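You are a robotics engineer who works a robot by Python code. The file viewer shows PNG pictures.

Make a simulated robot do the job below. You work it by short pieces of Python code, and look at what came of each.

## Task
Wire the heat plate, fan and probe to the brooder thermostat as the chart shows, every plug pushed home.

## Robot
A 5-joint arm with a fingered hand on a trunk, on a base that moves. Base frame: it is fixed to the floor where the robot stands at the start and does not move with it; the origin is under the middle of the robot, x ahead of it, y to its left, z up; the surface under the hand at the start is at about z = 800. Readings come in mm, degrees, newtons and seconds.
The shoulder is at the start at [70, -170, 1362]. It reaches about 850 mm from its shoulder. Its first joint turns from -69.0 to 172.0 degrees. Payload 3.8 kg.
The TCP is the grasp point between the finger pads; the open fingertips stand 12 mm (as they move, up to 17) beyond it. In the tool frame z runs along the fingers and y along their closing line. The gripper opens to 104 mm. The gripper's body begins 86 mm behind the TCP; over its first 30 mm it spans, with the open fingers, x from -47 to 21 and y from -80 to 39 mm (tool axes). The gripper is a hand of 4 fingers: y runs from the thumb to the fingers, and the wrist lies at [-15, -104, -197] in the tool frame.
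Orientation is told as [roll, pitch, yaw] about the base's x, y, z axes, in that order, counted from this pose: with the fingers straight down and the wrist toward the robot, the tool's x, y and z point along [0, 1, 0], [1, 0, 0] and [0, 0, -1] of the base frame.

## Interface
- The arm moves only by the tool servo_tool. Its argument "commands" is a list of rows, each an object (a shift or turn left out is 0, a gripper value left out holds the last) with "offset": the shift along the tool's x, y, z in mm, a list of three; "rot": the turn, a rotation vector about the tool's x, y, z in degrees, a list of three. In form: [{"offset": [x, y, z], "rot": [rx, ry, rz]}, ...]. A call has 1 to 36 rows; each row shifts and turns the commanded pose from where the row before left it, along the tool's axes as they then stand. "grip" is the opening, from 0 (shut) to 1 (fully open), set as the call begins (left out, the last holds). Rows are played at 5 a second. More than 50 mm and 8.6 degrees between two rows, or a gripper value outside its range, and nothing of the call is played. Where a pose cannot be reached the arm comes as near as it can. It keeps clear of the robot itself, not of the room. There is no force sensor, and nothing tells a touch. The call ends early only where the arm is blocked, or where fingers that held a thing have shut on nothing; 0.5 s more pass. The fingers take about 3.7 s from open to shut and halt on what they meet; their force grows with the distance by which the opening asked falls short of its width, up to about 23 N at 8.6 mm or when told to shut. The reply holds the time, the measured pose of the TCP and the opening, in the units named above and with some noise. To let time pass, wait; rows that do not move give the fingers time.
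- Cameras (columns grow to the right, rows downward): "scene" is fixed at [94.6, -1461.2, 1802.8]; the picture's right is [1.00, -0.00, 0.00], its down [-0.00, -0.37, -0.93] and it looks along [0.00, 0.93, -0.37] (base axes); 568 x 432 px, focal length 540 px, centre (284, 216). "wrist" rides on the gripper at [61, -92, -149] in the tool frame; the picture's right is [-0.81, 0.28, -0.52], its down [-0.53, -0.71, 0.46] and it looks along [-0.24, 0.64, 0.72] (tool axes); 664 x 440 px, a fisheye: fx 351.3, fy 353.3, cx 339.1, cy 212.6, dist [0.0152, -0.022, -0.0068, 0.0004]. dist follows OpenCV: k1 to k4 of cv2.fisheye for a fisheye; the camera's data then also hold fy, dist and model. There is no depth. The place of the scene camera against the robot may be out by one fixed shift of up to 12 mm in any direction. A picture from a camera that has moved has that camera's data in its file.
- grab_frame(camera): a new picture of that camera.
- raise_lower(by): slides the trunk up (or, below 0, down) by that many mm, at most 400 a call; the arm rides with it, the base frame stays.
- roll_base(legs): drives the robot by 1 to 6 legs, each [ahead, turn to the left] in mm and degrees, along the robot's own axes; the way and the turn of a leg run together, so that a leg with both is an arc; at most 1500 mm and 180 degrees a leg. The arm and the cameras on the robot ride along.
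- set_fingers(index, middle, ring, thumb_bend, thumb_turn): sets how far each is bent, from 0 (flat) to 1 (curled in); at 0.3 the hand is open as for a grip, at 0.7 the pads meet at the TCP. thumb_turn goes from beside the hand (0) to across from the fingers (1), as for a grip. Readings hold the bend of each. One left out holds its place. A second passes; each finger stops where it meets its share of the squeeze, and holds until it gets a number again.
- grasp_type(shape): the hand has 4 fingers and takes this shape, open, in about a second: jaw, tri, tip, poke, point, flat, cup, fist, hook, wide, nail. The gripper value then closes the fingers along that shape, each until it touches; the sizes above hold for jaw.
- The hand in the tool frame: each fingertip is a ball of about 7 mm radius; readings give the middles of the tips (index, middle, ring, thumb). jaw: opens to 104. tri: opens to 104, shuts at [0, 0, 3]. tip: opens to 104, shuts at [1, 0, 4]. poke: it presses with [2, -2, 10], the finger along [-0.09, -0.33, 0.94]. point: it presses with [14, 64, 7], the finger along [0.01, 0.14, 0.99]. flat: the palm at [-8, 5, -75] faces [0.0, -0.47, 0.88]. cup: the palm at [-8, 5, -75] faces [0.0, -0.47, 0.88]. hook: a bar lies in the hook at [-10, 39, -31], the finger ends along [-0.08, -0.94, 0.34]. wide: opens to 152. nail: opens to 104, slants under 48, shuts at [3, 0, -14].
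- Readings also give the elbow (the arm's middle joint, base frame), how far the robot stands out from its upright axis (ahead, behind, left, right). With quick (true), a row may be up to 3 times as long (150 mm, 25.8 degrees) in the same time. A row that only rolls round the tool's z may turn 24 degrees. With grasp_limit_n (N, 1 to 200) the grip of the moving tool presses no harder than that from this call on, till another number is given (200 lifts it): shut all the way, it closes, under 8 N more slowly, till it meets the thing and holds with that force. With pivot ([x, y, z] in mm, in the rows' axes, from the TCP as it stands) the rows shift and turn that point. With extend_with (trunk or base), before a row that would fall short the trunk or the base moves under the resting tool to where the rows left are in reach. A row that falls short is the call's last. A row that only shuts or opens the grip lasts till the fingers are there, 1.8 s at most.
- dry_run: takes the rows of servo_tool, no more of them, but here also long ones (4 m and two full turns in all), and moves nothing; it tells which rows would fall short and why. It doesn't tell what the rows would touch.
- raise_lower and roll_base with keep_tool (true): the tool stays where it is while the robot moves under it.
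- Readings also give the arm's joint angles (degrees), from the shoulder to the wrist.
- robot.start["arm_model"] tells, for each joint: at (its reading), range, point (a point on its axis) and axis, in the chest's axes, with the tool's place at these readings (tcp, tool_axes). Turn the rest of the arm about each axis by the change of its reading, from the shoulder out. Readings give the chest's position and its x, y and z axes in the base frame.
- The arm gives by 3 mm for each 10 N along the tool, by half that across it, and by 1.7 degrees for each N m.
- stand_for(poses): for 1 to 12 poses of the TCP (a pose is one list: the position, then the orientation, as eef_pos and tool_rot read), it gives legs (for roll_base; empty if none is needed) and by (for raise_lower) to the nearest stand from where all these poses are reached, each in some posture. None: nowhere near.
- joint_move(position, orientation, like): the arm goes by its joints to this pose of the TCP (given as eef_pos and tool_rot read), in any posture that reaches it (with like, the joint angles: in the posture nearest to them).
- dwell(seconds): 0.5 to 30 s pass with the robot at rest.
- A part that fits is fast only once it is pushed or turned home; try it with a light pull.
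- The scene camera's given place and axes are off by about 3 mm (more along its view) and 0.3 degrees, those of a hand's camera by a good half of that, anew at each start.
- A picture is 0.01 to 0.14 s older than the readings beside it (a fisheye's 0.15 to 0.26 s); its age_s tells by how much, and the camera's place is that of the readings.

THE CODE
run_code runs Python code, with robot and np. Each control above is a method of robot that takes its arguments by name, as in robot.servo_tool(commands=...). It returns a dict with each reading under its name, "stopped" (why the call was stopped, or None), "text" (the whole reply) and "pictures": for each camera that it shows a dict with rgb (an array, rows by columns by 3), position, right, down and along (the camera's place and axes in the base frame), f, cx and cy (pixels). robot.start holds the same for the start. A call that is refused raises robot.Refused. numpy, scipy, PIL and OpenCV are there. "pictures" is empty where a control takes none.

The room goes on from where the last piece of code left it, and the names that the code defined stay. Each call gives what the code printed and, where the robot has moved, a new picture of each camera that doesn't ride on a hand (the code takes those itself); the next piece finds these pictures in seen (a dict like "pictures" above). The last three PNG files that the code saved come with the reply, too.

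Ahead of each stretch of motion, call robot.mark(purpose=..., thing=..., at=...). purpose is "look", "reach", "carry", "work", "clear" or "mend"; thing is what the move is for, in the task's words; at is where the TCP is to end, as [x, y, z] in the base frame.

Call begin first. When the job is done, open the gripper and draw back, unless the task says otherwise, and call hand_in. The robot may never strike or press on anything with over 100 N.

Request:
begin()

```text
The code runs in /workdir/runs/start0.
t: 0.0
eef_pos: [493.3, -340.2, 1027.9]
tool_rot: [-0.1, 0.0, 0.0]
gripper_width: 103.7
shape: jaw
bend: [0.3, 0.3, 0.3, 0.3, 0.97]
fingertips: [[6.1, 58.2, 3.2], [-10.9, 59.7, 3.9], [-28.3, 58.8, 0.4], [-0.1, -58.8, 2.7]]
joint angles: [-53.0, 133.1, 0.0, 113.5, 0.0, -23.5, 133.1]
elbow: [276.3, -421.3, 1478.1]
trunk travel left (down, up): [-814.0, 126.0]
robot x, y, heading: [-2.8, -2.8, -0.0]
stands out: [570.0, 272.0, 309.0, 494.0]
chest position: [0.9, -0.6, 1362.8]
chest axes: [[1.0, 0.0, -0.0001], [0.0, 1.0, 0.0002], [0.0001, -0.0002, 1.0]]
at 0 s; pictures: scene
```

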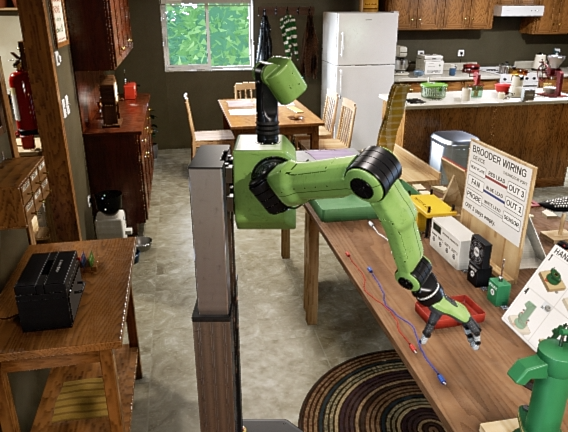

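```python
from PIL import Image
import cv2, json
print(robot.start.keys())
print(robot.start['text'])
print(robot.start['arm_model'])
s=robot.grab_frame(camera='scene'); w=robot.grab_frame(camera='wrist')
print(s['text']);print(w['text'])
for k,v in w['pictures']['wrist'].items():
    if k!='rgb': print(k,v)
for k,v in s['pictures']['scene'].items():
    if k!='rgb': print(k,v)
S0=s['pictures']['scene'];W0=w['pictures']['wrist']
Image.fromarray(S0['rgb']).crop((320,120,568,432)).resize((248*4,312*4),Image.LANCZOS).save('s.png')
Image.fromarray(W0['rgb']).resize((1328,880),Image.LANCZOS).save('w.png')
```

```text
dict_keys(['stopped', 'text', 't', 'eef_pos', 'tool_rot', 'gripper_width', 'shape', 'bend', 'fingertips', 'joint angles', 'elbow', 'trunk travel left (down, up)', 'robot x, y, heading', 'stands out', 'chest position', 'chest axes', 'pictures', 'arm_model'])
t: 0.0
eef_pos: [493.3, -340.2, 1027.9]
tool_rot: [-0.1, 0.0, 0.0]
gripper_width: 103.7
shape: jaw
bend: [0.3, 0.3, 0.3, 0.3, 0.97]
fingertips: [[6.1, 58.2, 3.2], [-10.9, 59.7, 3.9], [-28.3, 58.8, 0.4], [-0.1, -58.8, 2.7]]
joint angles: [-53.0, 133.1, 0.0, 113.5, 0.0, -23.5, 133.1]
elbow: [276.3, -421.3, 1478.1]
trunk travel left (down, up): [-814.0, 126.0]
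robot x, y, heading: [-2.8, -2.8, -0.0]
stands out: [570.0, 272.0, 309.0, 494.0]
chest position: [0.9, -0.6, 1362.8]
chest axes: [[1.0, 0.0, -0.0001], [0.0, 1.0, 0.0002], [0.0001, -0.0002, 1.0]]
{'at': [-52.99, 133.13, 0.0, 113.54, 0.0, -23.53, 133.13], 'range': [[-66.0, 170.0], [-23.0, 147.0], [0.0, 0.0], [2.0, 144.0], [0.0, 0.0], [-115.0, 115.0], [-172.0, 172.0]], 'point': [[69.9, -100.1, 0.1], [69.9, -169.3, 0.1], [125.5, -243.6, 42.0], [273.1, -417.0, 116.2], [325.4, -410.4, 36.7], [389.7, -354.3, -136.1], [422.8, -354.3, -180.1]], 'axis': [[0.0, -1.0, 0.0002], [-0.602, 0.0002, 0.7985], [0.0, 0.0, 0.0], [0.5827, 0.6838, 0.4392], [0.0, 0.0, 0.0], [0.5827, 0.6838, 0.4392], [0.6019, -0.0001, -0.7986]], 'slides': [False, False, False, False, False, False, False], 'tcp': [494.2, -339.3, -333.4], 'tool_axes': [[-0.0001, 1.0, -0.0002], [1.0, 0.0001, 0.0001], [0.0001, -0.0002, -1.0]]}
taken
taken
position [ 401.4 -278.9 1176.7]
right [ 0.277  -0.8108  0.5156]
down [-0.7137 -0.5329 -0.4547]
along [ 0.6434 -0.242  -0.7262]
f 351.3
cx 339.1
cy 212.6
fy 353.3
dist [ 0.0152 -0.022  -0.0068  0.0004]
model fisheye
age_s 0.214
position [   94.6 -1461.2  1802.8]
right [ 1.e+00 -6.e-04  0.e+00]
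down [-2.000e-04 -3.717e-01 -9.283e-01]
along [ 5.000e-04  9.283e-01 -3.717e-01]
f 540.0
cx 284.0
cy 216.0
age_s 0.109
at 0 s; pictures: s.png, w.png
```

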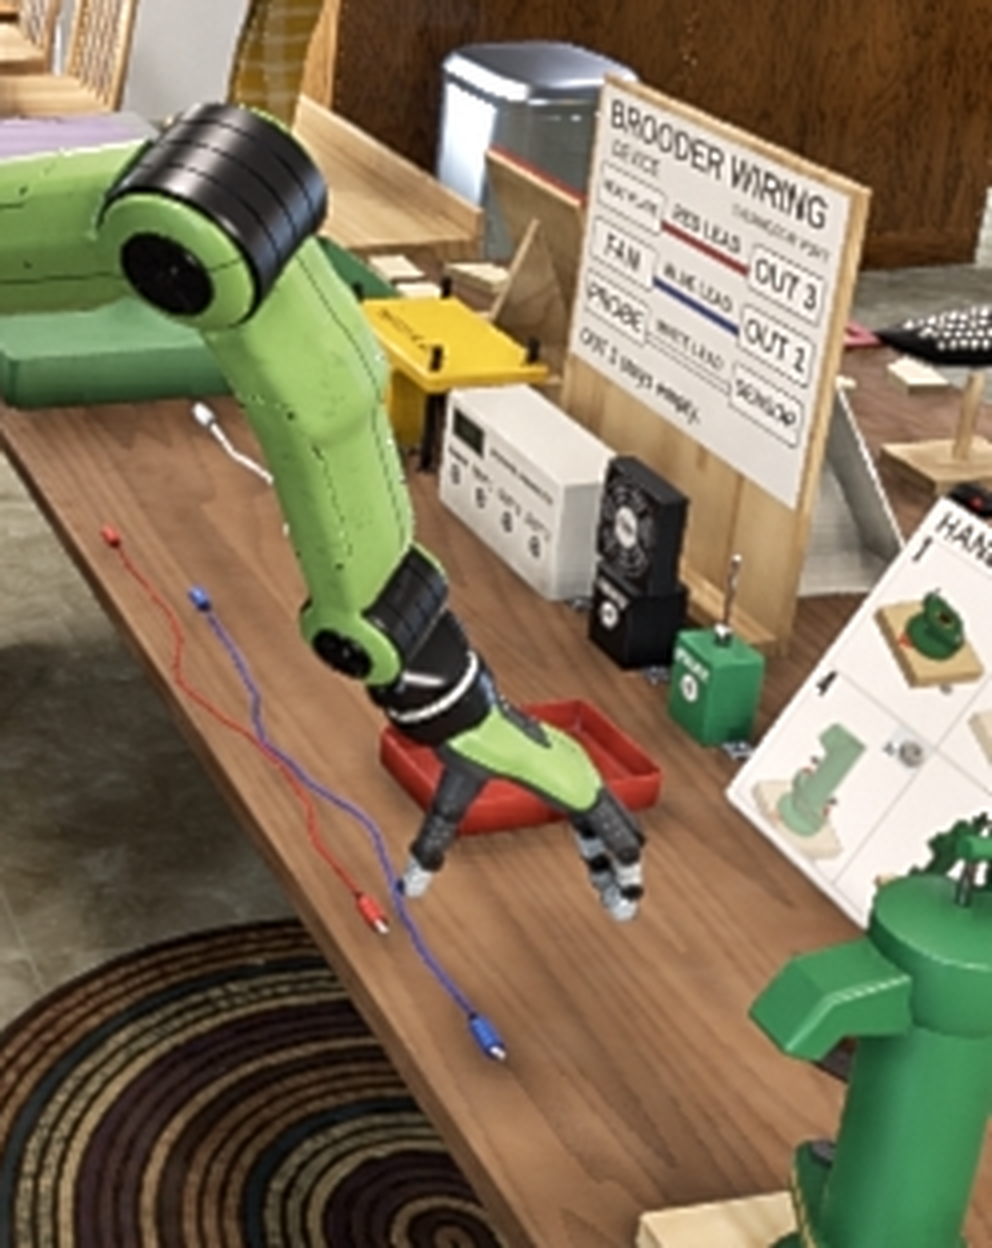

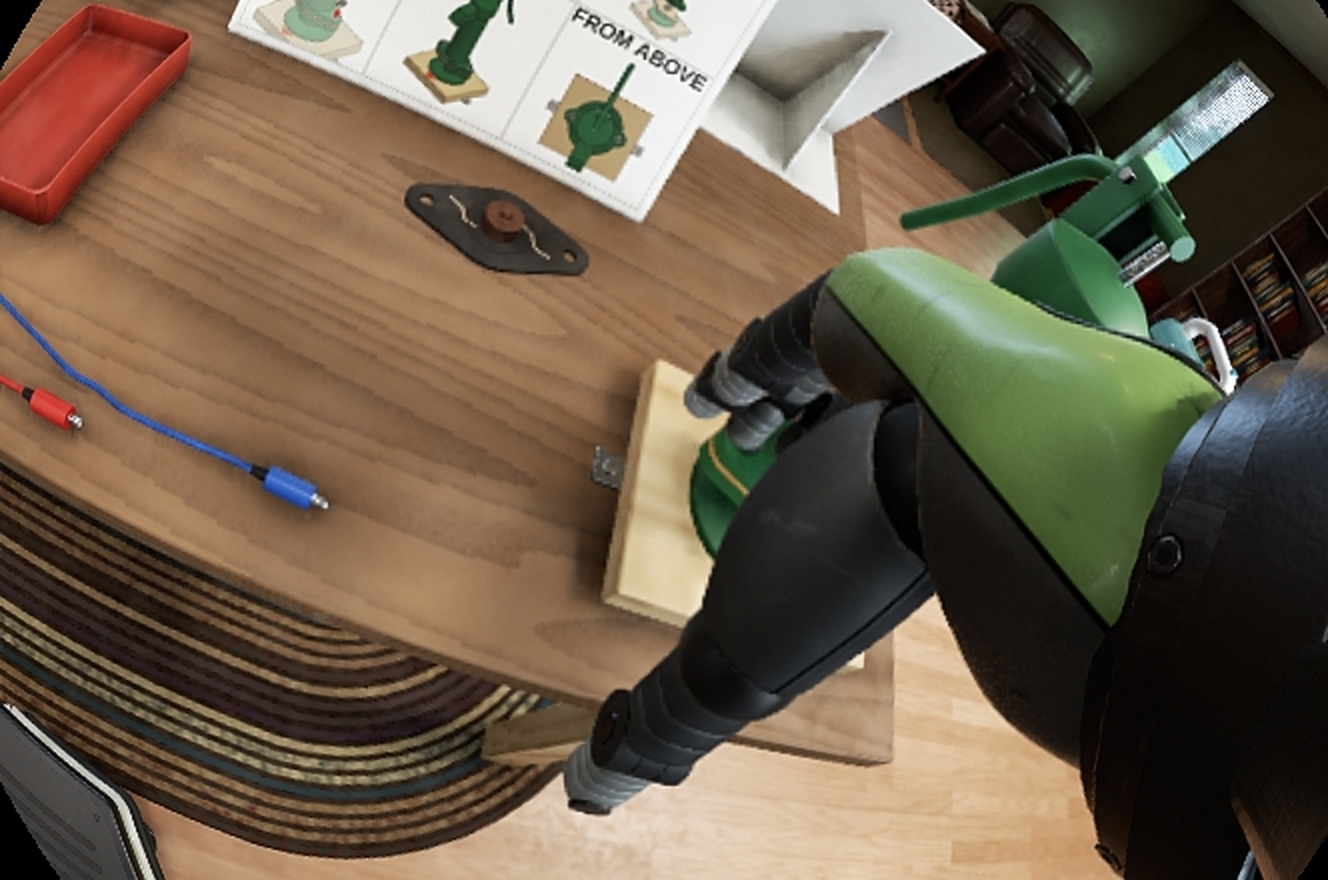

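```python
from scipy.spatial.transform import Rotation as Rot
from scipy.optimize import least_squares
np.set_printoptions(precision=2,suppress=True,linewidth=160)
def grab(cam,n=1):
    acc=None
    ps=[]
    for i in range(n):
        r=robot.grab_frame(camera=cam); p=r['pictures'][cam]; ps.append(p)
        acc=p['rgb'].astype(float) if acc is None else acc+p['rgb']
    p=dict(p); p['rgb']=(acc/n+.5).astype(np.uint8)
    for k in ['position','right','down','along']:
        p[k]=np.mean([np.array(q[k],float) for q in ps],0)
    return p
def camR(p):
    R=np.array([p['right'],p['down'],p['along']],float).T
    u,_,vt=np.linalg.svd(R); return u@vt
def ray(p,u,v):
    if p.get('model')=='fisheye':
        x=(u-p['cx'])/p['f'];y=(v-p['cy'])/p['fy'];td=np.hypot(x,y);k=p['dist'];t=td
        for i in range(30):
            t-= (t*(1+k[0]*t**2+k[1]*t**4+k[2]*t**6+k[3]*t**8)-td)/(1+3*k[0]*t**2+5*k[1]*t**4+7*k[2]*t**6+9*k[3]*t**8)
        d=np.array([np.sin(t)*x/max(td,1e-9),np.sin(t)*y/max(td,1e-9),np.cos(t)])
    else:
        d=np.array([(u-p['cx'])/p['f'],(v-p['cy'])/p['f'],1.]);d/=np.linalg.norm(d)
    return np.array(p['position'],float),camR(p)@d
def proj(p,X):
    X=np.atleast_2d(np.array(X,float)); c=(X-np.array(p['position']))@camR(p)
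    if p.get('model')=='fisheye':
        r=np.hypot(c[:,0],c[:,1]);t=np.arctan2(r,c[:,2]);k=p['dist']
        td=t*(1+k[0]*t**2+k[1]*t**4+k[2]*t**6+k[3]*t**8)
        o=np.c_[p['cx']+p['f']*td*c[:,0]/r,p['cy']+p['fy']*td*c[:,1]/r]
    else: o=np.c_[p['cx']+p['f']*c[:,0]/c[:,2],p['cy']+p['f']*c[:,1]/c[:,2]]
    return o[0] if len(o)==1 else o
def onz(p,u,v,z):
    o,d=ray(p,u,v);return o+d*(z-o[2])/d[2]
def onx(p,u,v,x):
    o,d=ray(p,u,v);return o+d*(x-o[0])/d[0]
def tri(obs):
    A=np.zeros((3,3));b=np.zeros(3);rs=[ray(*o) for o in obs]
    for o,d in rs:
        M=np.eye(3)-np.outer(d,d);A+=M;b+=M@o
    X=np.linalg.solve(A,b)
    return X,[float(np.linalg.norm(np.cross(X-o,d))) for o,d in rs]
from PIL import ImageDraw
def crop(p,box,k,name,pts=None,grid=10,gamma=1):
    a=p['rgb']
    if gamma!=1: a=(255*(a/255.)**gamma).astype(np.uint8)
    x0,y0,x1,y1=[int(b) for b in box]
    im=Image.fromarray(a).crop((x0,y0,x1,y1)).resize(((x1-x0)*k,(y1-y0)*k),Image.BICUBIC)
    d=ImageDraw.Draw(im)
    if grid:
        for x in range(-(-x0//grid)*grid,x1,grid):
            X=(x-x0+.5)*k;d.line([X,0,X,8],fill='yellow');d.text((X+2,8),str(x),fill='yellow')
        for y in range(-(-y0//grid)*grid,y1,grid):
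            Y=(y-y0+.5)*k;d.line([0,Y,8,Y],fill='yellow');d.text((10,Y-5),str(y),fill='yellow')
    if pts is not None:
        for u,v in np.atleast_2d(pts):
            X=(u-x0+.5)*k;Y=(v-y0+.5)*k;d.ellipse([X-2,Y-2,X+2,Y+2],fill=(0,255,255))
    im.save(name)
S0=grab('scene',12);W0=grab('wrist',6)
crop(S0,(455,130,545,260),9,'a.png')
crop(S0,(405,185,525,315),9,'b.png')
crop(S0,(335,210,465,395),6,'c.png')
```

```text
at 0 s; pictures: a.png, b.png, c.png
```

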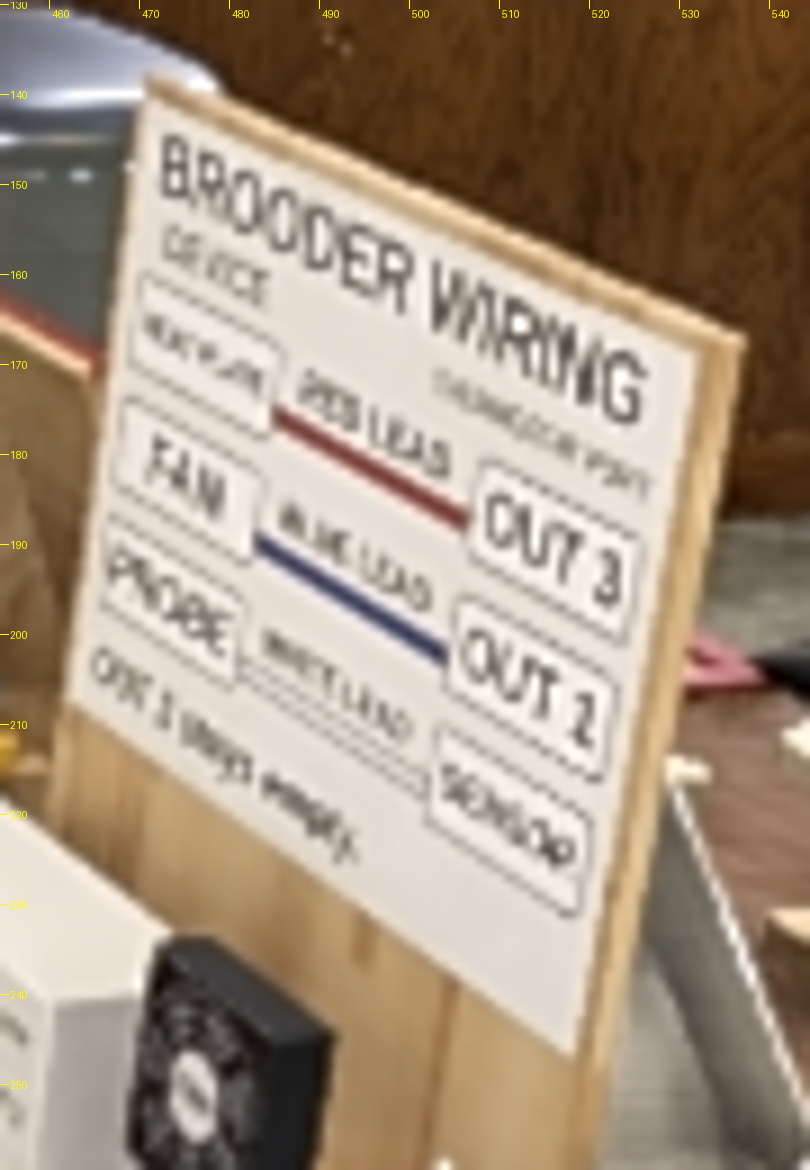

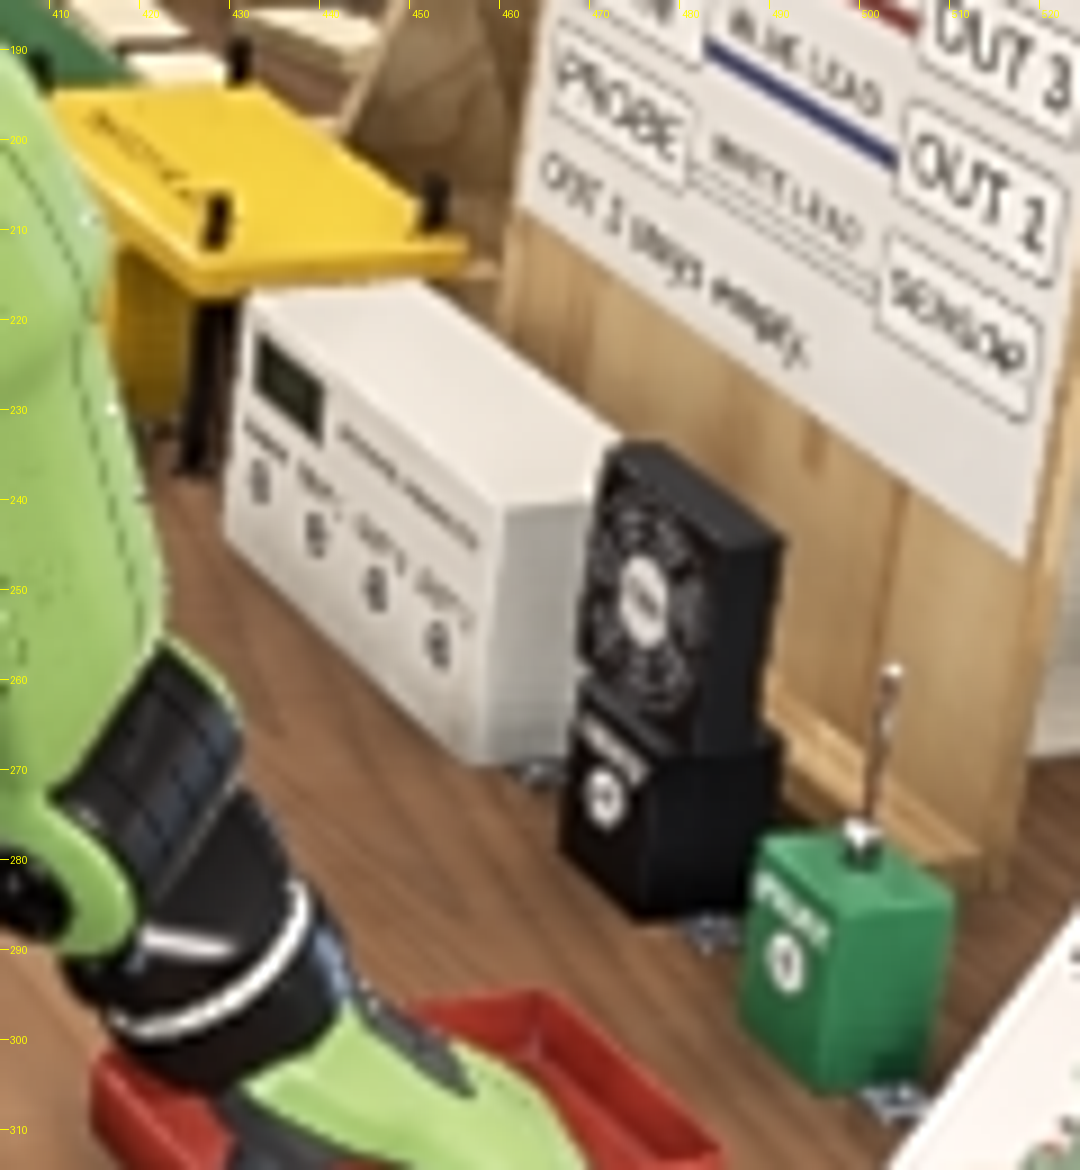

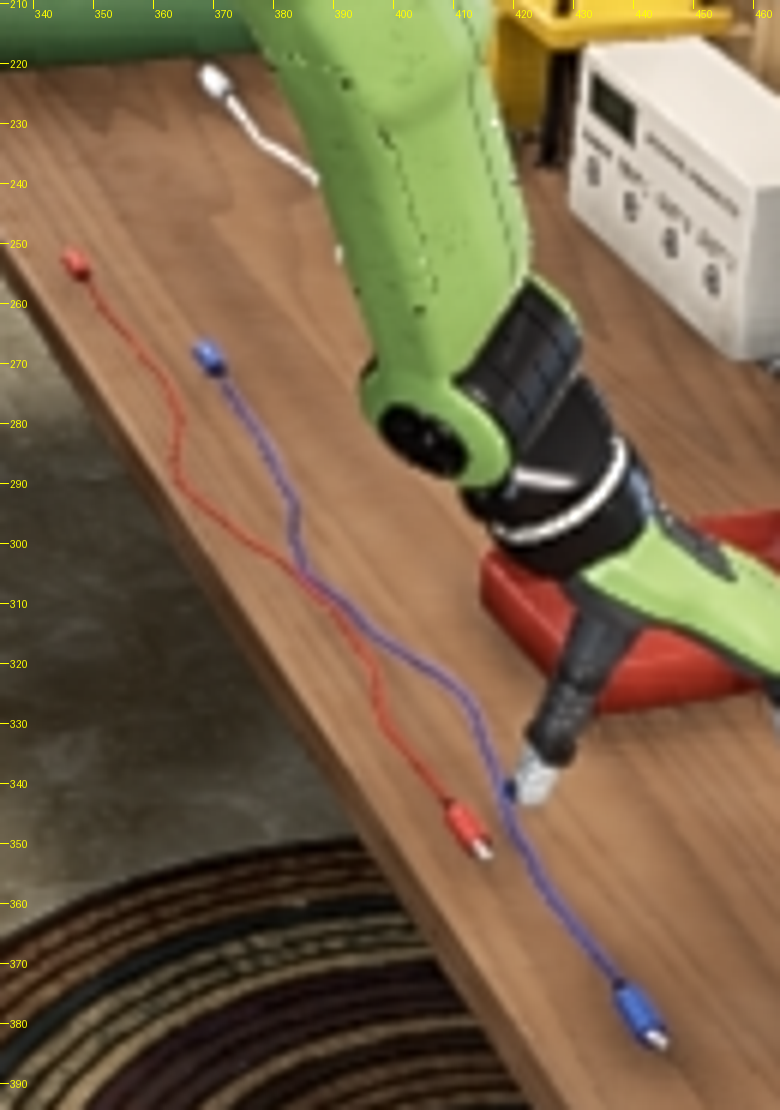

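```python
print('blueR',tri([(S0,440.5,378),(W0,144.5,243.5)]))
print('redR',tri([(S0,412.2,347.2),(W0,26,203.5)]))
for n,(u,v,z) in dict(redL=(347,253.5,808),redR=(412.2,347.2,808),blueL=(369,268.5,808),blueR=(440.5,378,808),whiteL=(370,222.5,808),
   thL=(429.3,244,800),thR=(457,269.5,800),fanL=(466.5,279,800),fanR=(475,286.5,800),prL=(486.7,298,800),prR=(496,306,800),prRB=(507,304.5,800),hpleg=(426,237,800),hpbox=(419,231,800),
   trayFL=(415,310,800),trayFR=(434,328,800),edge1=(335,251,800),edge2=(430,394,800),green1=(335,220.5,800),green2=(378,219,800),sign=(501.5,319,800)).items():
    print(n,onz(S0,u,v,z))
# top view
xs=np.arange(1000,200,-1.);ys=np.arange(1100,-600,-1.)
def topview(p,z,xs,ys):
    XX,YY=np.meshgrid(xs,ys,indexing='ij');P=np.c_[XX.ravel(),YY.ravel(),np.full(XX.size,z)]
    uv=proj(p,P).astype(np.float32).reshape(len(xs),len(ys),2)
    return cv2.remap(p['rgb'],uv[...,0],uv[...,1],cv2.INTER_CUBIC)
def savetop(p,z,x0,x1,y0,y1,res,name,g=100):
    xs=np.arange(x1,x0,-res);ys=np.arange(y1,y0,-res)
    im=Image.fromarray(topview(p,z,xs,ys));d=ImageDraw.Draw(im)
    for x in range(int(-(-x0//g)*g),int(x1)+1,g):
        d.text((0,(x1-x)/res-5),str(x),fill='yellow')
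        for y in range(int(-(-y0//g)*g),int(y1)+1,g):
            X=(y1-y)/res;Y=(x1-x)/res;d.line([X-3,Y,X+3,Y],fill='cyan');d.line([X,Y-3,X,Y+3],fill='cyan')
            d.text((X-8,0),str(y),fill='yellow')
    im.save(name)
savetop(S0,800,200,1000,-600,1100,1.2,'a.png')
savetop(W0,800,200,1000,-700,400,1,'b.png')
crop(W0,(0,170,180,270),7,'c.png')
```

```text
blueR (array([ 539.39, -208.11,  804.92]), [0.6398936080558509, 0.6398936080559453])
redR (array([490.79, -62.29, 805.64]), [0.9427564905440236, 0.942756490544103])
redL [361.85 597.03 808.  ]
redR [490.81 -65.62 808.  ]
blueL [434.65 459.85 808.  ]
blueR [ 538.71 -211.75  808.  ]
whiteL [509.74 938.89 808.  ]
thL [738.5 709.7 800. ]
thR [788.54 466.43 800.  ]
fanL [801.68 387.17 800.  ]
fanR [815.2 328.3 800. ]
prL [829.78 243.78 800.  ]
prR [843.37 188.73 800.  ]
prRB [886.05 198.81 800.  ]
hpleg [742.49 785.62 800.  ]
hpbox [726.6  854.36 800.  ]
trayFL [551.67 162.44 800.  ]
trayFR [589.12  51.34 800.  ]
edge1 [315.09 638.25 800.  ]
edge2 [ 495.33 -269.1   800.  ]
green1 [345.58 983.85 800.  ]
green2 [ 559.18 1003.21  800.  ]
sign [831.48 105.18 800.  ]
at 0 s; pictures: a.png, b.png, c.png
```

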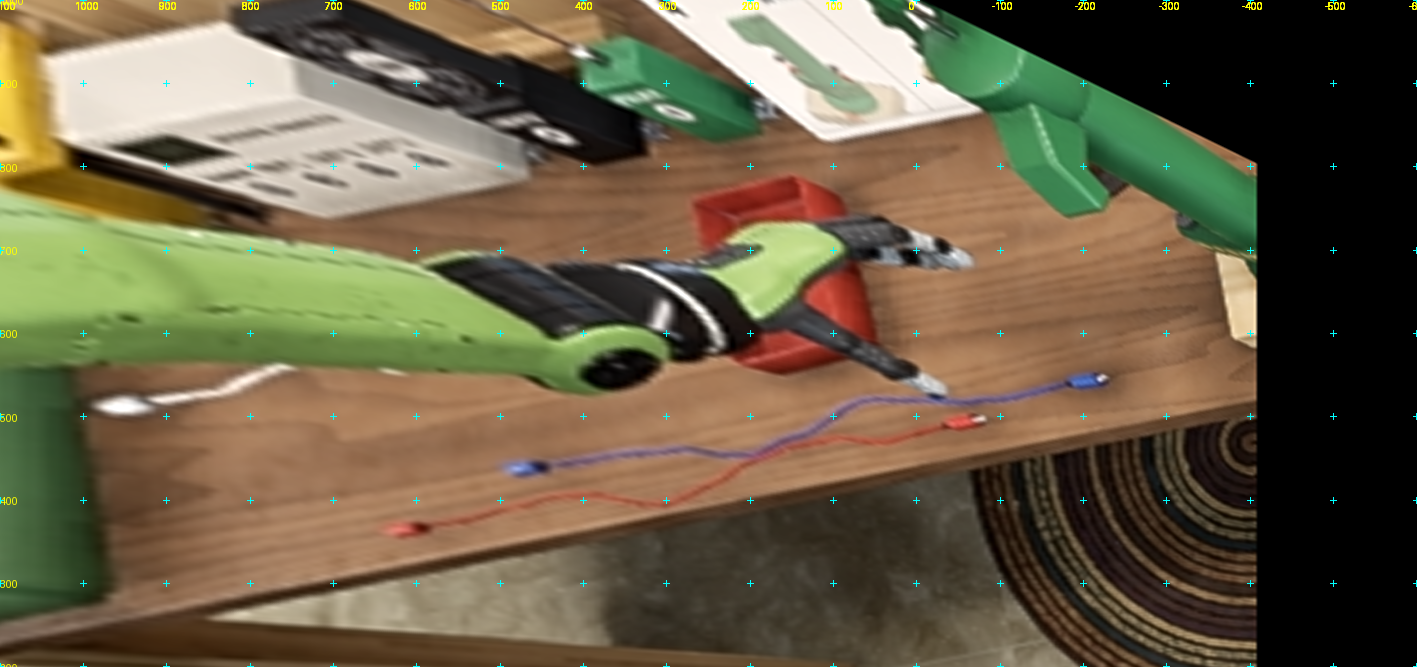

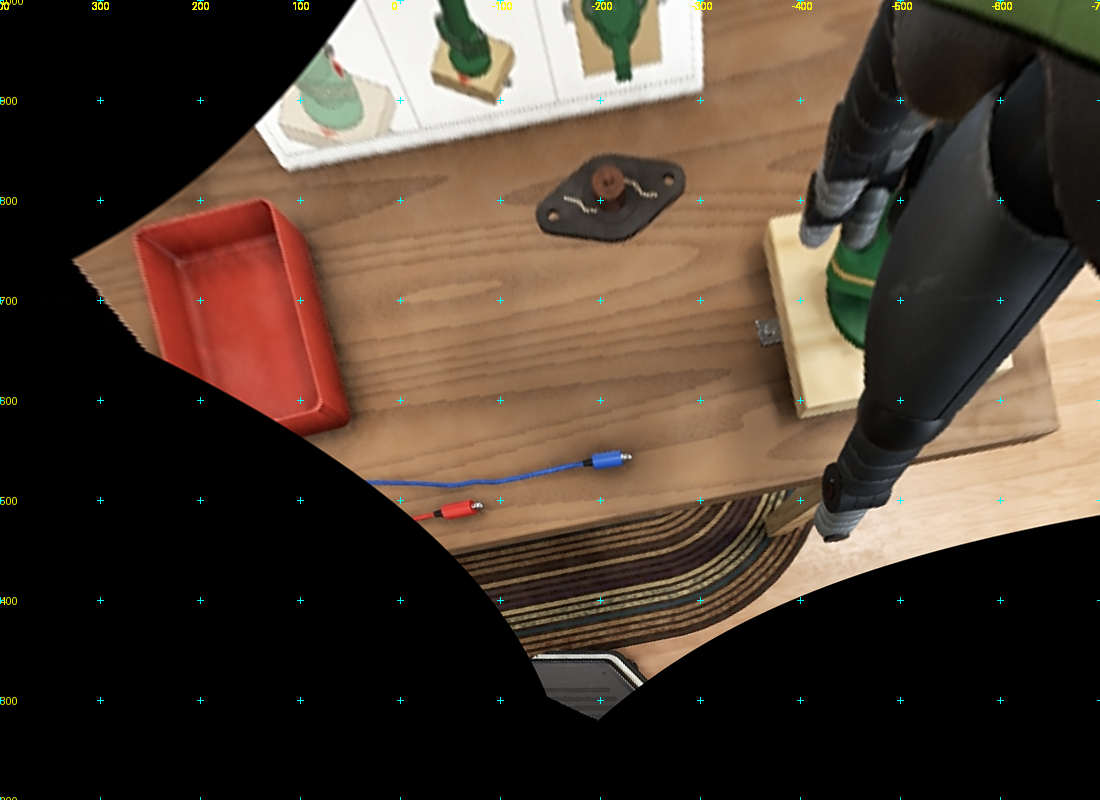

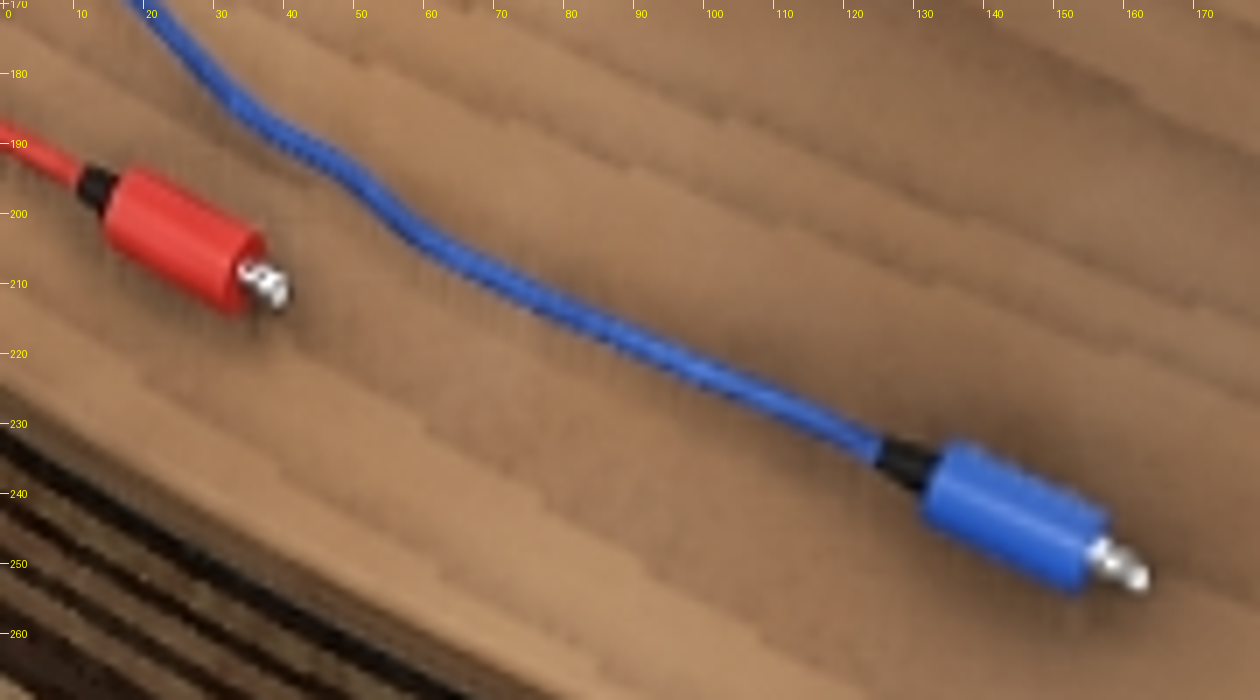

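```python
AM=robot.start['arm_model']
JI=[0,1,3,5,6]
Q0=np.array(AM['at'])[JI];LIM=np.array(AM['range'])[JI]
PT=np.array(AM['point'])[JI];AX=np.array(AM['axis'])[JI];AX/=np.linalg.norm(AX,axis=1)[:,None]
TCP0=np.array(AM['tcp']);RT0=np.array(AM['tool_axes']).T
u_,_,vt_=np.linalg.svd(RT0);RT0=u_@vt_
RREF=np.array([[0,1,0],[1,0,0],[0,0,-1.]]).T
def skew(a): return np.array([[0,-a[2],a[1]],[a[2],0,-a[0]],[-a[1],a[0],0]])
KK=[skew(a) for a in AX];KK2=[k@k for k in KK];I3=np.eye(3)
def fk(q,full=False):
    R=I3;t=np.zeros(3);pts=[];axs=[]
    for i in range(5):
        pts.append(R@PT[i]+t);axs.append(R@AX[i])
        th=np.radians(q[i]-Q0[i]);Ri=I3+np.sin(th)*KK[i]+(1-np.cos(th))*KK2[i]
        t=t+R@(PT[i]-Ri@PT[i]);R=R@Ri
    if full: return R@TCP0+t,R@RT0,np.array(pts),np.array(axs)
    return R@TCP0+t,R@RT0
def Rz(a): a=np.radians(a);return np.array([[np.cos(a),-np.sin(a),0],[np.sin(a),np.cos(a),0],[0,0,1]])
def rpy2R(r): return Rot.from_euler('xyz',r,degrees=True).as_matrix()@RREF
def R2rpy(R): return Rot.from_matrix(R@RREF.T).as_euler('xyz',degrees=True)
for q in ([0,0,0,0,0],[0,0,90,0,0],[0,0,90,30,0],[30,0,0,0,0],[0,30,0,0,0],[0,0,0,0,90]):
    p,R,pts,axs=fk(q,True);print(q,p,'\n',R.T.round(2).tolist(),'\n',pts.round(1).tolist(),'\n',axs.round(3).tolist())
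TH=11.4;RTB=Rz(TH)
def tb(X): return np.array(X,float)@RTB   # base -> table coords (n,t,z)
def bt(X): return np.array(X,float)@RTB.T
print('leg',tb(onz(S0,311,324,0)),tb(onz(S0,286,258,0)))
crop(S0,(170,130,440,432),4,'a.png',grid=20,gamma=.6)
savetop(W0,250,-300,700,-700,400,1,'b.png')
```

```text
[0, 0, 0, 0, 0] [  34.76 -154.47 -843.21] 
 [[0.0, 1.0, -0.0], [0.8, -0.0, -0.6], [-0.6, -0.0, -0.8]] 
 [[69.9, -100.1, 0.1], [69.9, -169.3, 0.1], [99.6, -169.4, -339.4], [70.0, -169.5, -622.7], [70.0, -169.5, -677.8]] 
 [[0.0, -1.0, 0.0], [-1.0, 0.0, -0.0], [-0.0, -1.0, 0.0], [-0.0, -1.0, 0.0], [0.0, -0.0, -1.0]]
[0, 0, 90, 0, 0] [ 603.44 -154.41 -404.22] 
 [[0.0, 1.0, -0.0], [0.6, 0.0, 0.8], [0.8, -0.0, -0.6]] 
 [[69.9, -100.1, 0.1], [69.9, -169.3, 0.1], [99.6, -169.4, -339.4], [383.0, -169.5, -369.0], [438.0, -169.4, -369.0]] 
 [[0.0, -1.0, 0.0], [-1.0, 0.0, -0.0], [-0.0, -1.0, 0.0], [-0.0, -1.0, 0.0], [1.0, -0.0, 0.0]]
[0, 0, 90, 30, 0] [ 591.5  -154.38 -289.28] 
 [[0.0, 1.0, -0.0], [0.12, 0.0, 0.99], [0.99, -0.0, -0.12]] 
 [[69.9, -100.1, 0.1], [69.9, -169.3, 0.1], [99.6, -169.4, -339.4], [383.0, -169.5, -369.0], [430.6, -169.4, -341.5]] 
 [[0.0, -1.0, 0.0], [-1.0, 0.0, -0.0], [-0.0, -1.0, 0.0], [-0.0, -1.0, 0.0], [0.866, 0.0, 0.5]]
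[30, 0, 0, 0, 0] [ 461.12 -154.45 -747.8 ] 
 [[0.0, 1.0, -0.0], [0.99, -0.0, -0.12], [-0.12, -0.0, -0.99]] 
 [[69.9, -100.1, 0.1], [69.9, -169.3, 0.1], [265.4, -169.4, -279.0], [381.4, -169.5, -539.3], [408.9, -169.5, -586.9]] 
 [[0.0, -1.0, 0.0], [-0.866, -0.0, -0.5], [-0.0, -1.0, 0.0], [-0.0, -1.0, 0.0], [0.5, -0.0, -0.866]]
[0, 30, 0, 0, 0] [  34.73 -578.12 -737.64] 
 [[0.0, 0.87, -0.5], [0.8, -0.3, -0.52], [-0.6, -0.4, -0.69]] 
 [[69.9, -100.1, 0.1], [69.9, -169.3, 0.1], [99.6, -339.1, -293.8], [69.9, -480.9, -539.2], [70.0, -508.4, -586.9]] 
 [[0.0, -1.0, 0.0], [-1.0, 0.0, -0.0], [-0.0, -0.866, 0.5], [-0.0, -0.866, 0.5], [0.0, -0.5, -0.866]]
[0, 0, 0, 0, 90] [  85.03 -134.25 -843.21] 
 [[1.0, -0.0, 0.0], [-0.0, -0.8, -0.6], [0.0, 0.6, -0.8]] 
 [[69.9, -100.1, 0.1], [69.9, -169.3, 0.1], [99.6, -169.4, -339.4], [70.0, -169.5, -622.7], [70.0, -169.5, -677.8]] 
 [[0.0, -1.0, 0.0], [-1.0, 0.0, -0.0], [-0.0, -1.0, 0.0], [-0.0, -1.0, 0.0], [0.0, -0.0, -1.0]]
leg [ 509.93 1224.23    0.  ] [ 542.67 2126.13    0.  ]
at 0 s; pictures: a.png, b.png
```

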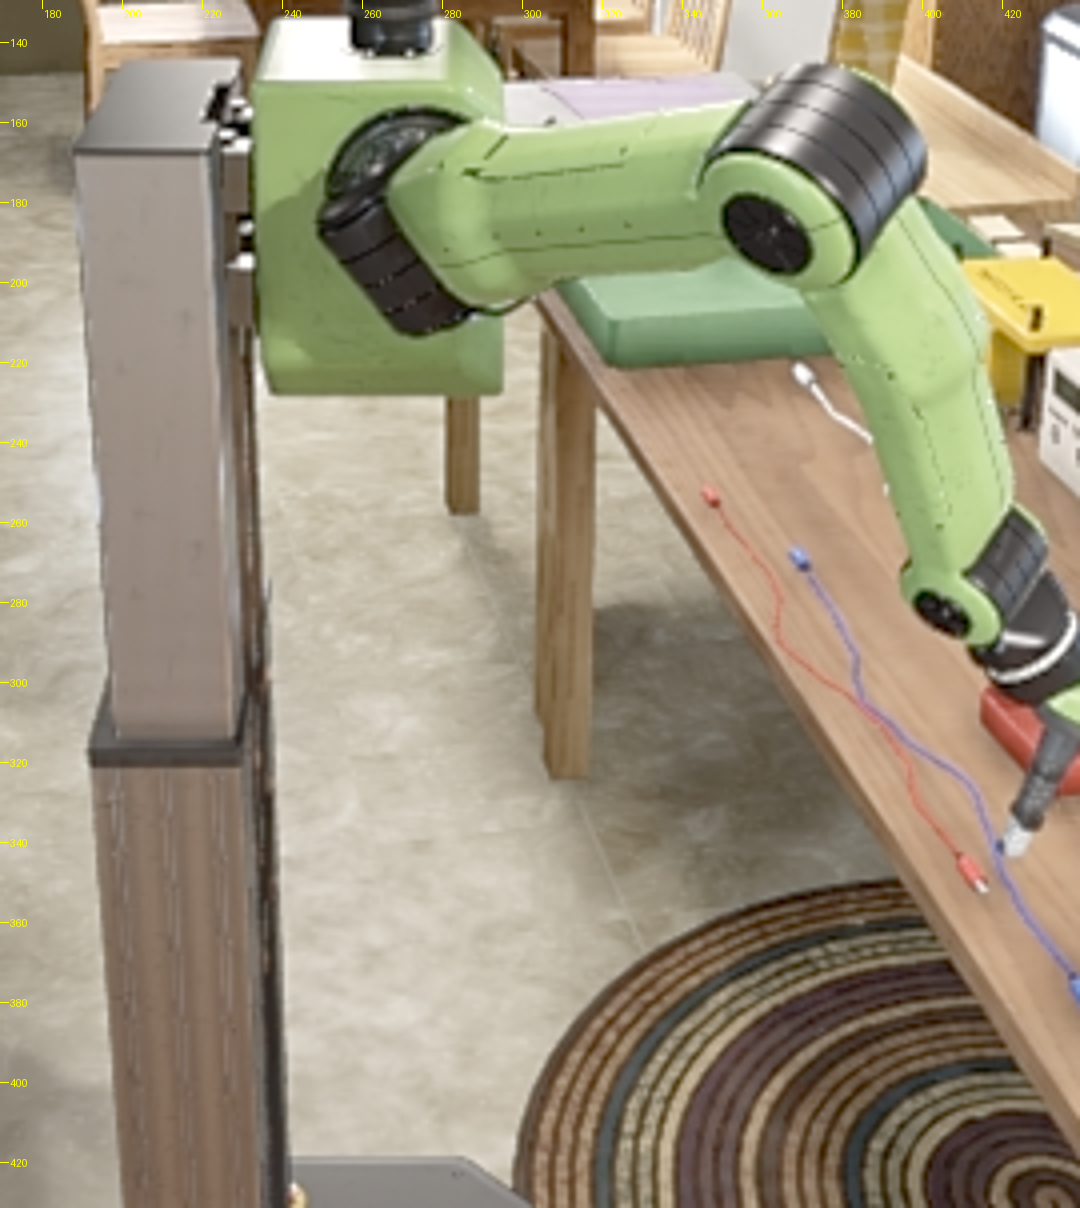

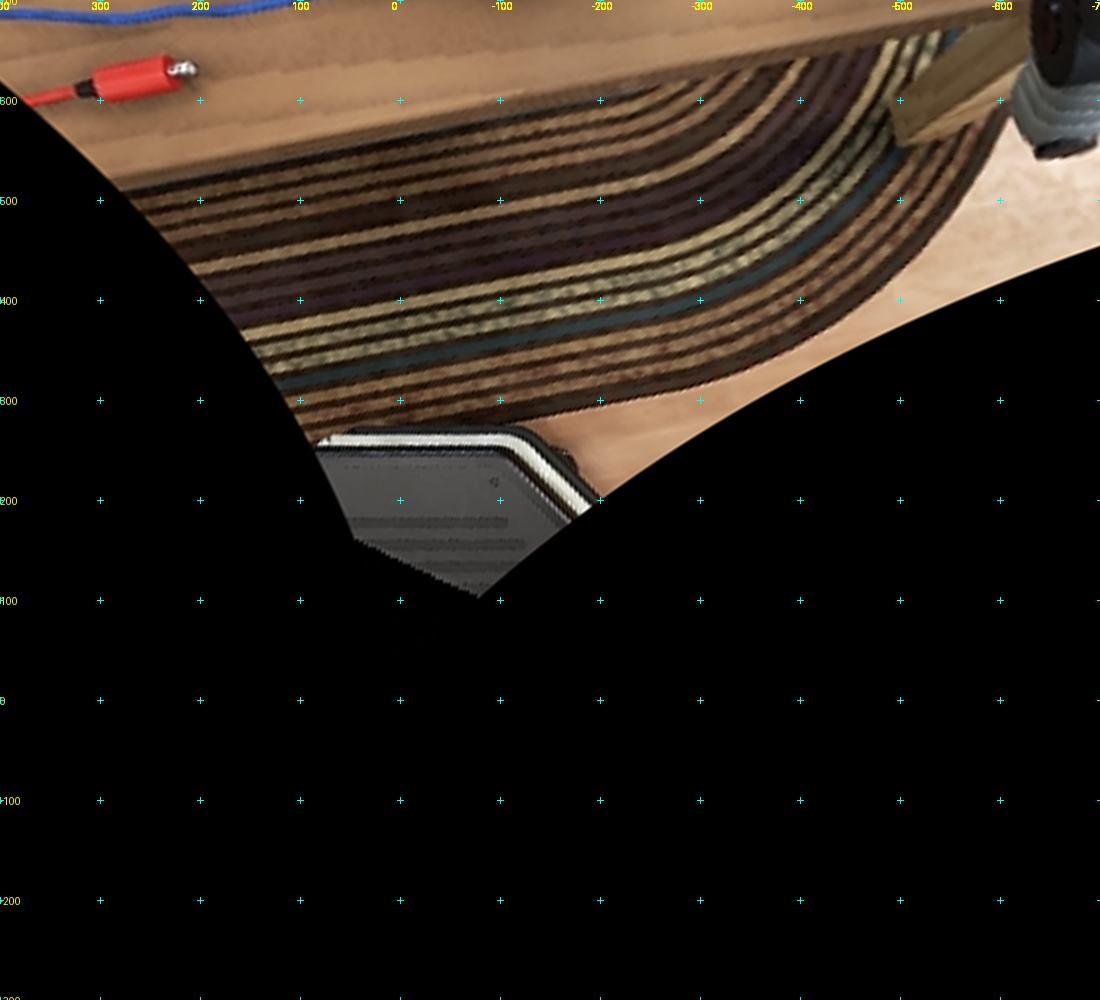

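```python
_p,_R,_pts,_ax=fk([0,0,0,0,0],True)
SH=np.array([69.9,-169.4,0.1]);WT=_R.T@(_pts[3]-_p);A7=_R.T@_ax[4];RZ0=_R.copy()
print(WT,A7)
UA=_pts[2]-_pts[1];FA=_pts[3]-_pts[2]
L1=np.hypot(UA[0],UA[2]);L2=np.hypot(FA[0],FA[2]);B1=np.arctan2(UA[0],-UA[2]);B2=np.arctan2(FA[0],-FA[2])
def wrap(a): return (a+180)%360-180
def ikv(P,R,br):
    """P (...,3) chest frame, R one rotation; br 0: J2<90, 1: J2>90. returns q(...,5), residual deg"""
    W=P+R@WT-SH
    D2=(W**2).sum(-1);c=(D2-L1**2-L2**2)/(2*L1*L2)
    with np.errstate(invalid='ignore'):
        q4=np.arccos(c)+B1-B2
        ax=UA[0]+L2*np.sin(B2+q4);az=UA[2]-L2*np.cos(B2+q4)
        q2=np.arcsin(W[...,1]/az)
    if br: q2=np.pi-q2
    zz=az*np.cos(q2)
    q1=np.arctan2(W[...,0],-W[...,2])-np.arctan2(ax,-zz)
    q1=(q1+np.radians(130))%(2*np.pi)-np.radians(130)
    def back(v):
        x=np.cos(q1)*v[0]+np.sin(q1)*v[2];z=-np.sin(q1)*v[0]+np.cos(q1)*v[2];y=v[1]
        return x,np.cos(q2)*y-np.sin(q2)*z,np.sin(q2)*y+np.cos(q2)*z
    x,y,z=back(R@A7);res=np.arcsin(np.clip(y,-1,1));s=np.arctan2(x,-z);q6=s-q4
    x,y,z=back(R[:,0]);x2=np.cos(s)*x+np.sin(s)*z
    q7=np.arctan2(x2,y)
    q=np.degrees(np.stack([q1,q2,q4,q6,q7],-1));q[...,3]=wrap(q[...,3])
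    return q,np.degrees(res)
print(ikv(TCP0,RT0,1),Q0)
def margin(q):
    m=np.minimum(q-LIM[:,0],LIM[:,1]-q);m=m.copy();m[...,2]=np.minimum(q[...,2]-20,LIM[2,1]-q[...,2]);return m.min(-1)
def plugR(az,a,roll=0,s=1,el=0):
    p=np.array([np.cos(np.radians(az)),np.sin(np.radians(az)),0]);d=np.array([0,0,-1.]);y=np.cross(d,p)
    a=np.radians(a);x=np.cos(a)*p-np.sin(a)*d;z=np.sin(a)*p+np.cos(a)*d
    R=np.array([s*x,s*y,z]).T
    return Rot.from_rotvec(p*np.radians(roll)).as_matrix()@R
print(plugR(0,35,30)@A7,plugR(0,35,-30)@A7)
def feasmap(R,z,head):
    ns=np.arange(-100,900,10.);ts=np.arange(-800,800,10.);zs=np.arange(1080,1490,10.)
    N,T,Z=np.meshgrid(ns,ts,zs,indexing='ij');Rh=Rz(head)
    P=np.stack([N,T,z-Z],-1)@Rh
    out=np.zeros(N.shape[:2]+(3,),np.uint8)+30
    for br in (0,1):
        q,r=ikv(P,Rh.T@R,br);ok=(margin(q)>3)&(abs(r)<2)
        an=ok.any(-1);zm=(ok*Z).sum(-1)/np.maximum(ok.sum(-1),1)
        out[an,br]=(80+175*(zm[an]-1080)/410).astype(np.uint8)
    out[::10,::10,2]=255;out[10,:,2]=200;out[:,80,2]=200
    return out[::-1,::-1]
cases=[('pickL+',plugR(90,35),808),('pickR+',plugR(-90,35),808),('ins+ r0',plugR(0,35),845),('ins+ r25',plugR(0,35,25),845),('ins+ r50',plugR(0,35,50),845),('ins+ r75',plugR(0,35,75),845),('pickR-',plugR(-90,45,0,-1),808),('ins- r0',plugR(0,45,0,-1),845)]
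heads=[-30,0,20,40,60,75,90,110]
im=Image.fromarray(np.vstack([np.hstack([np.pad(feasmap(R,z,h),((1,1),(1,1),(0,0)),constant_values=255) for h in heads]) for n,R,z in cases]))
d=ImageDraw.Draw(im)
for i,c in enumerate(cases):
    for j,h in enumerate(heads): d.text((j*162+3,i*102+2),f'{c[0]} h{h}',fill='white')
im.save('a.png')
```

```text
[ -15.06 -104.55 -197.25] [-0.   0.6  0.8]
(array([-52.98, 133.13, 113.56, -23.55, 133.12]), np.float64(0.01575366164871371)) [-52.99 133.13 113.54 -23.53 133.13]
[ 0.46 -0.19 -0.87] [ 0.46 -0.85 -0.27]
at 0 s; pictures: a.png
```

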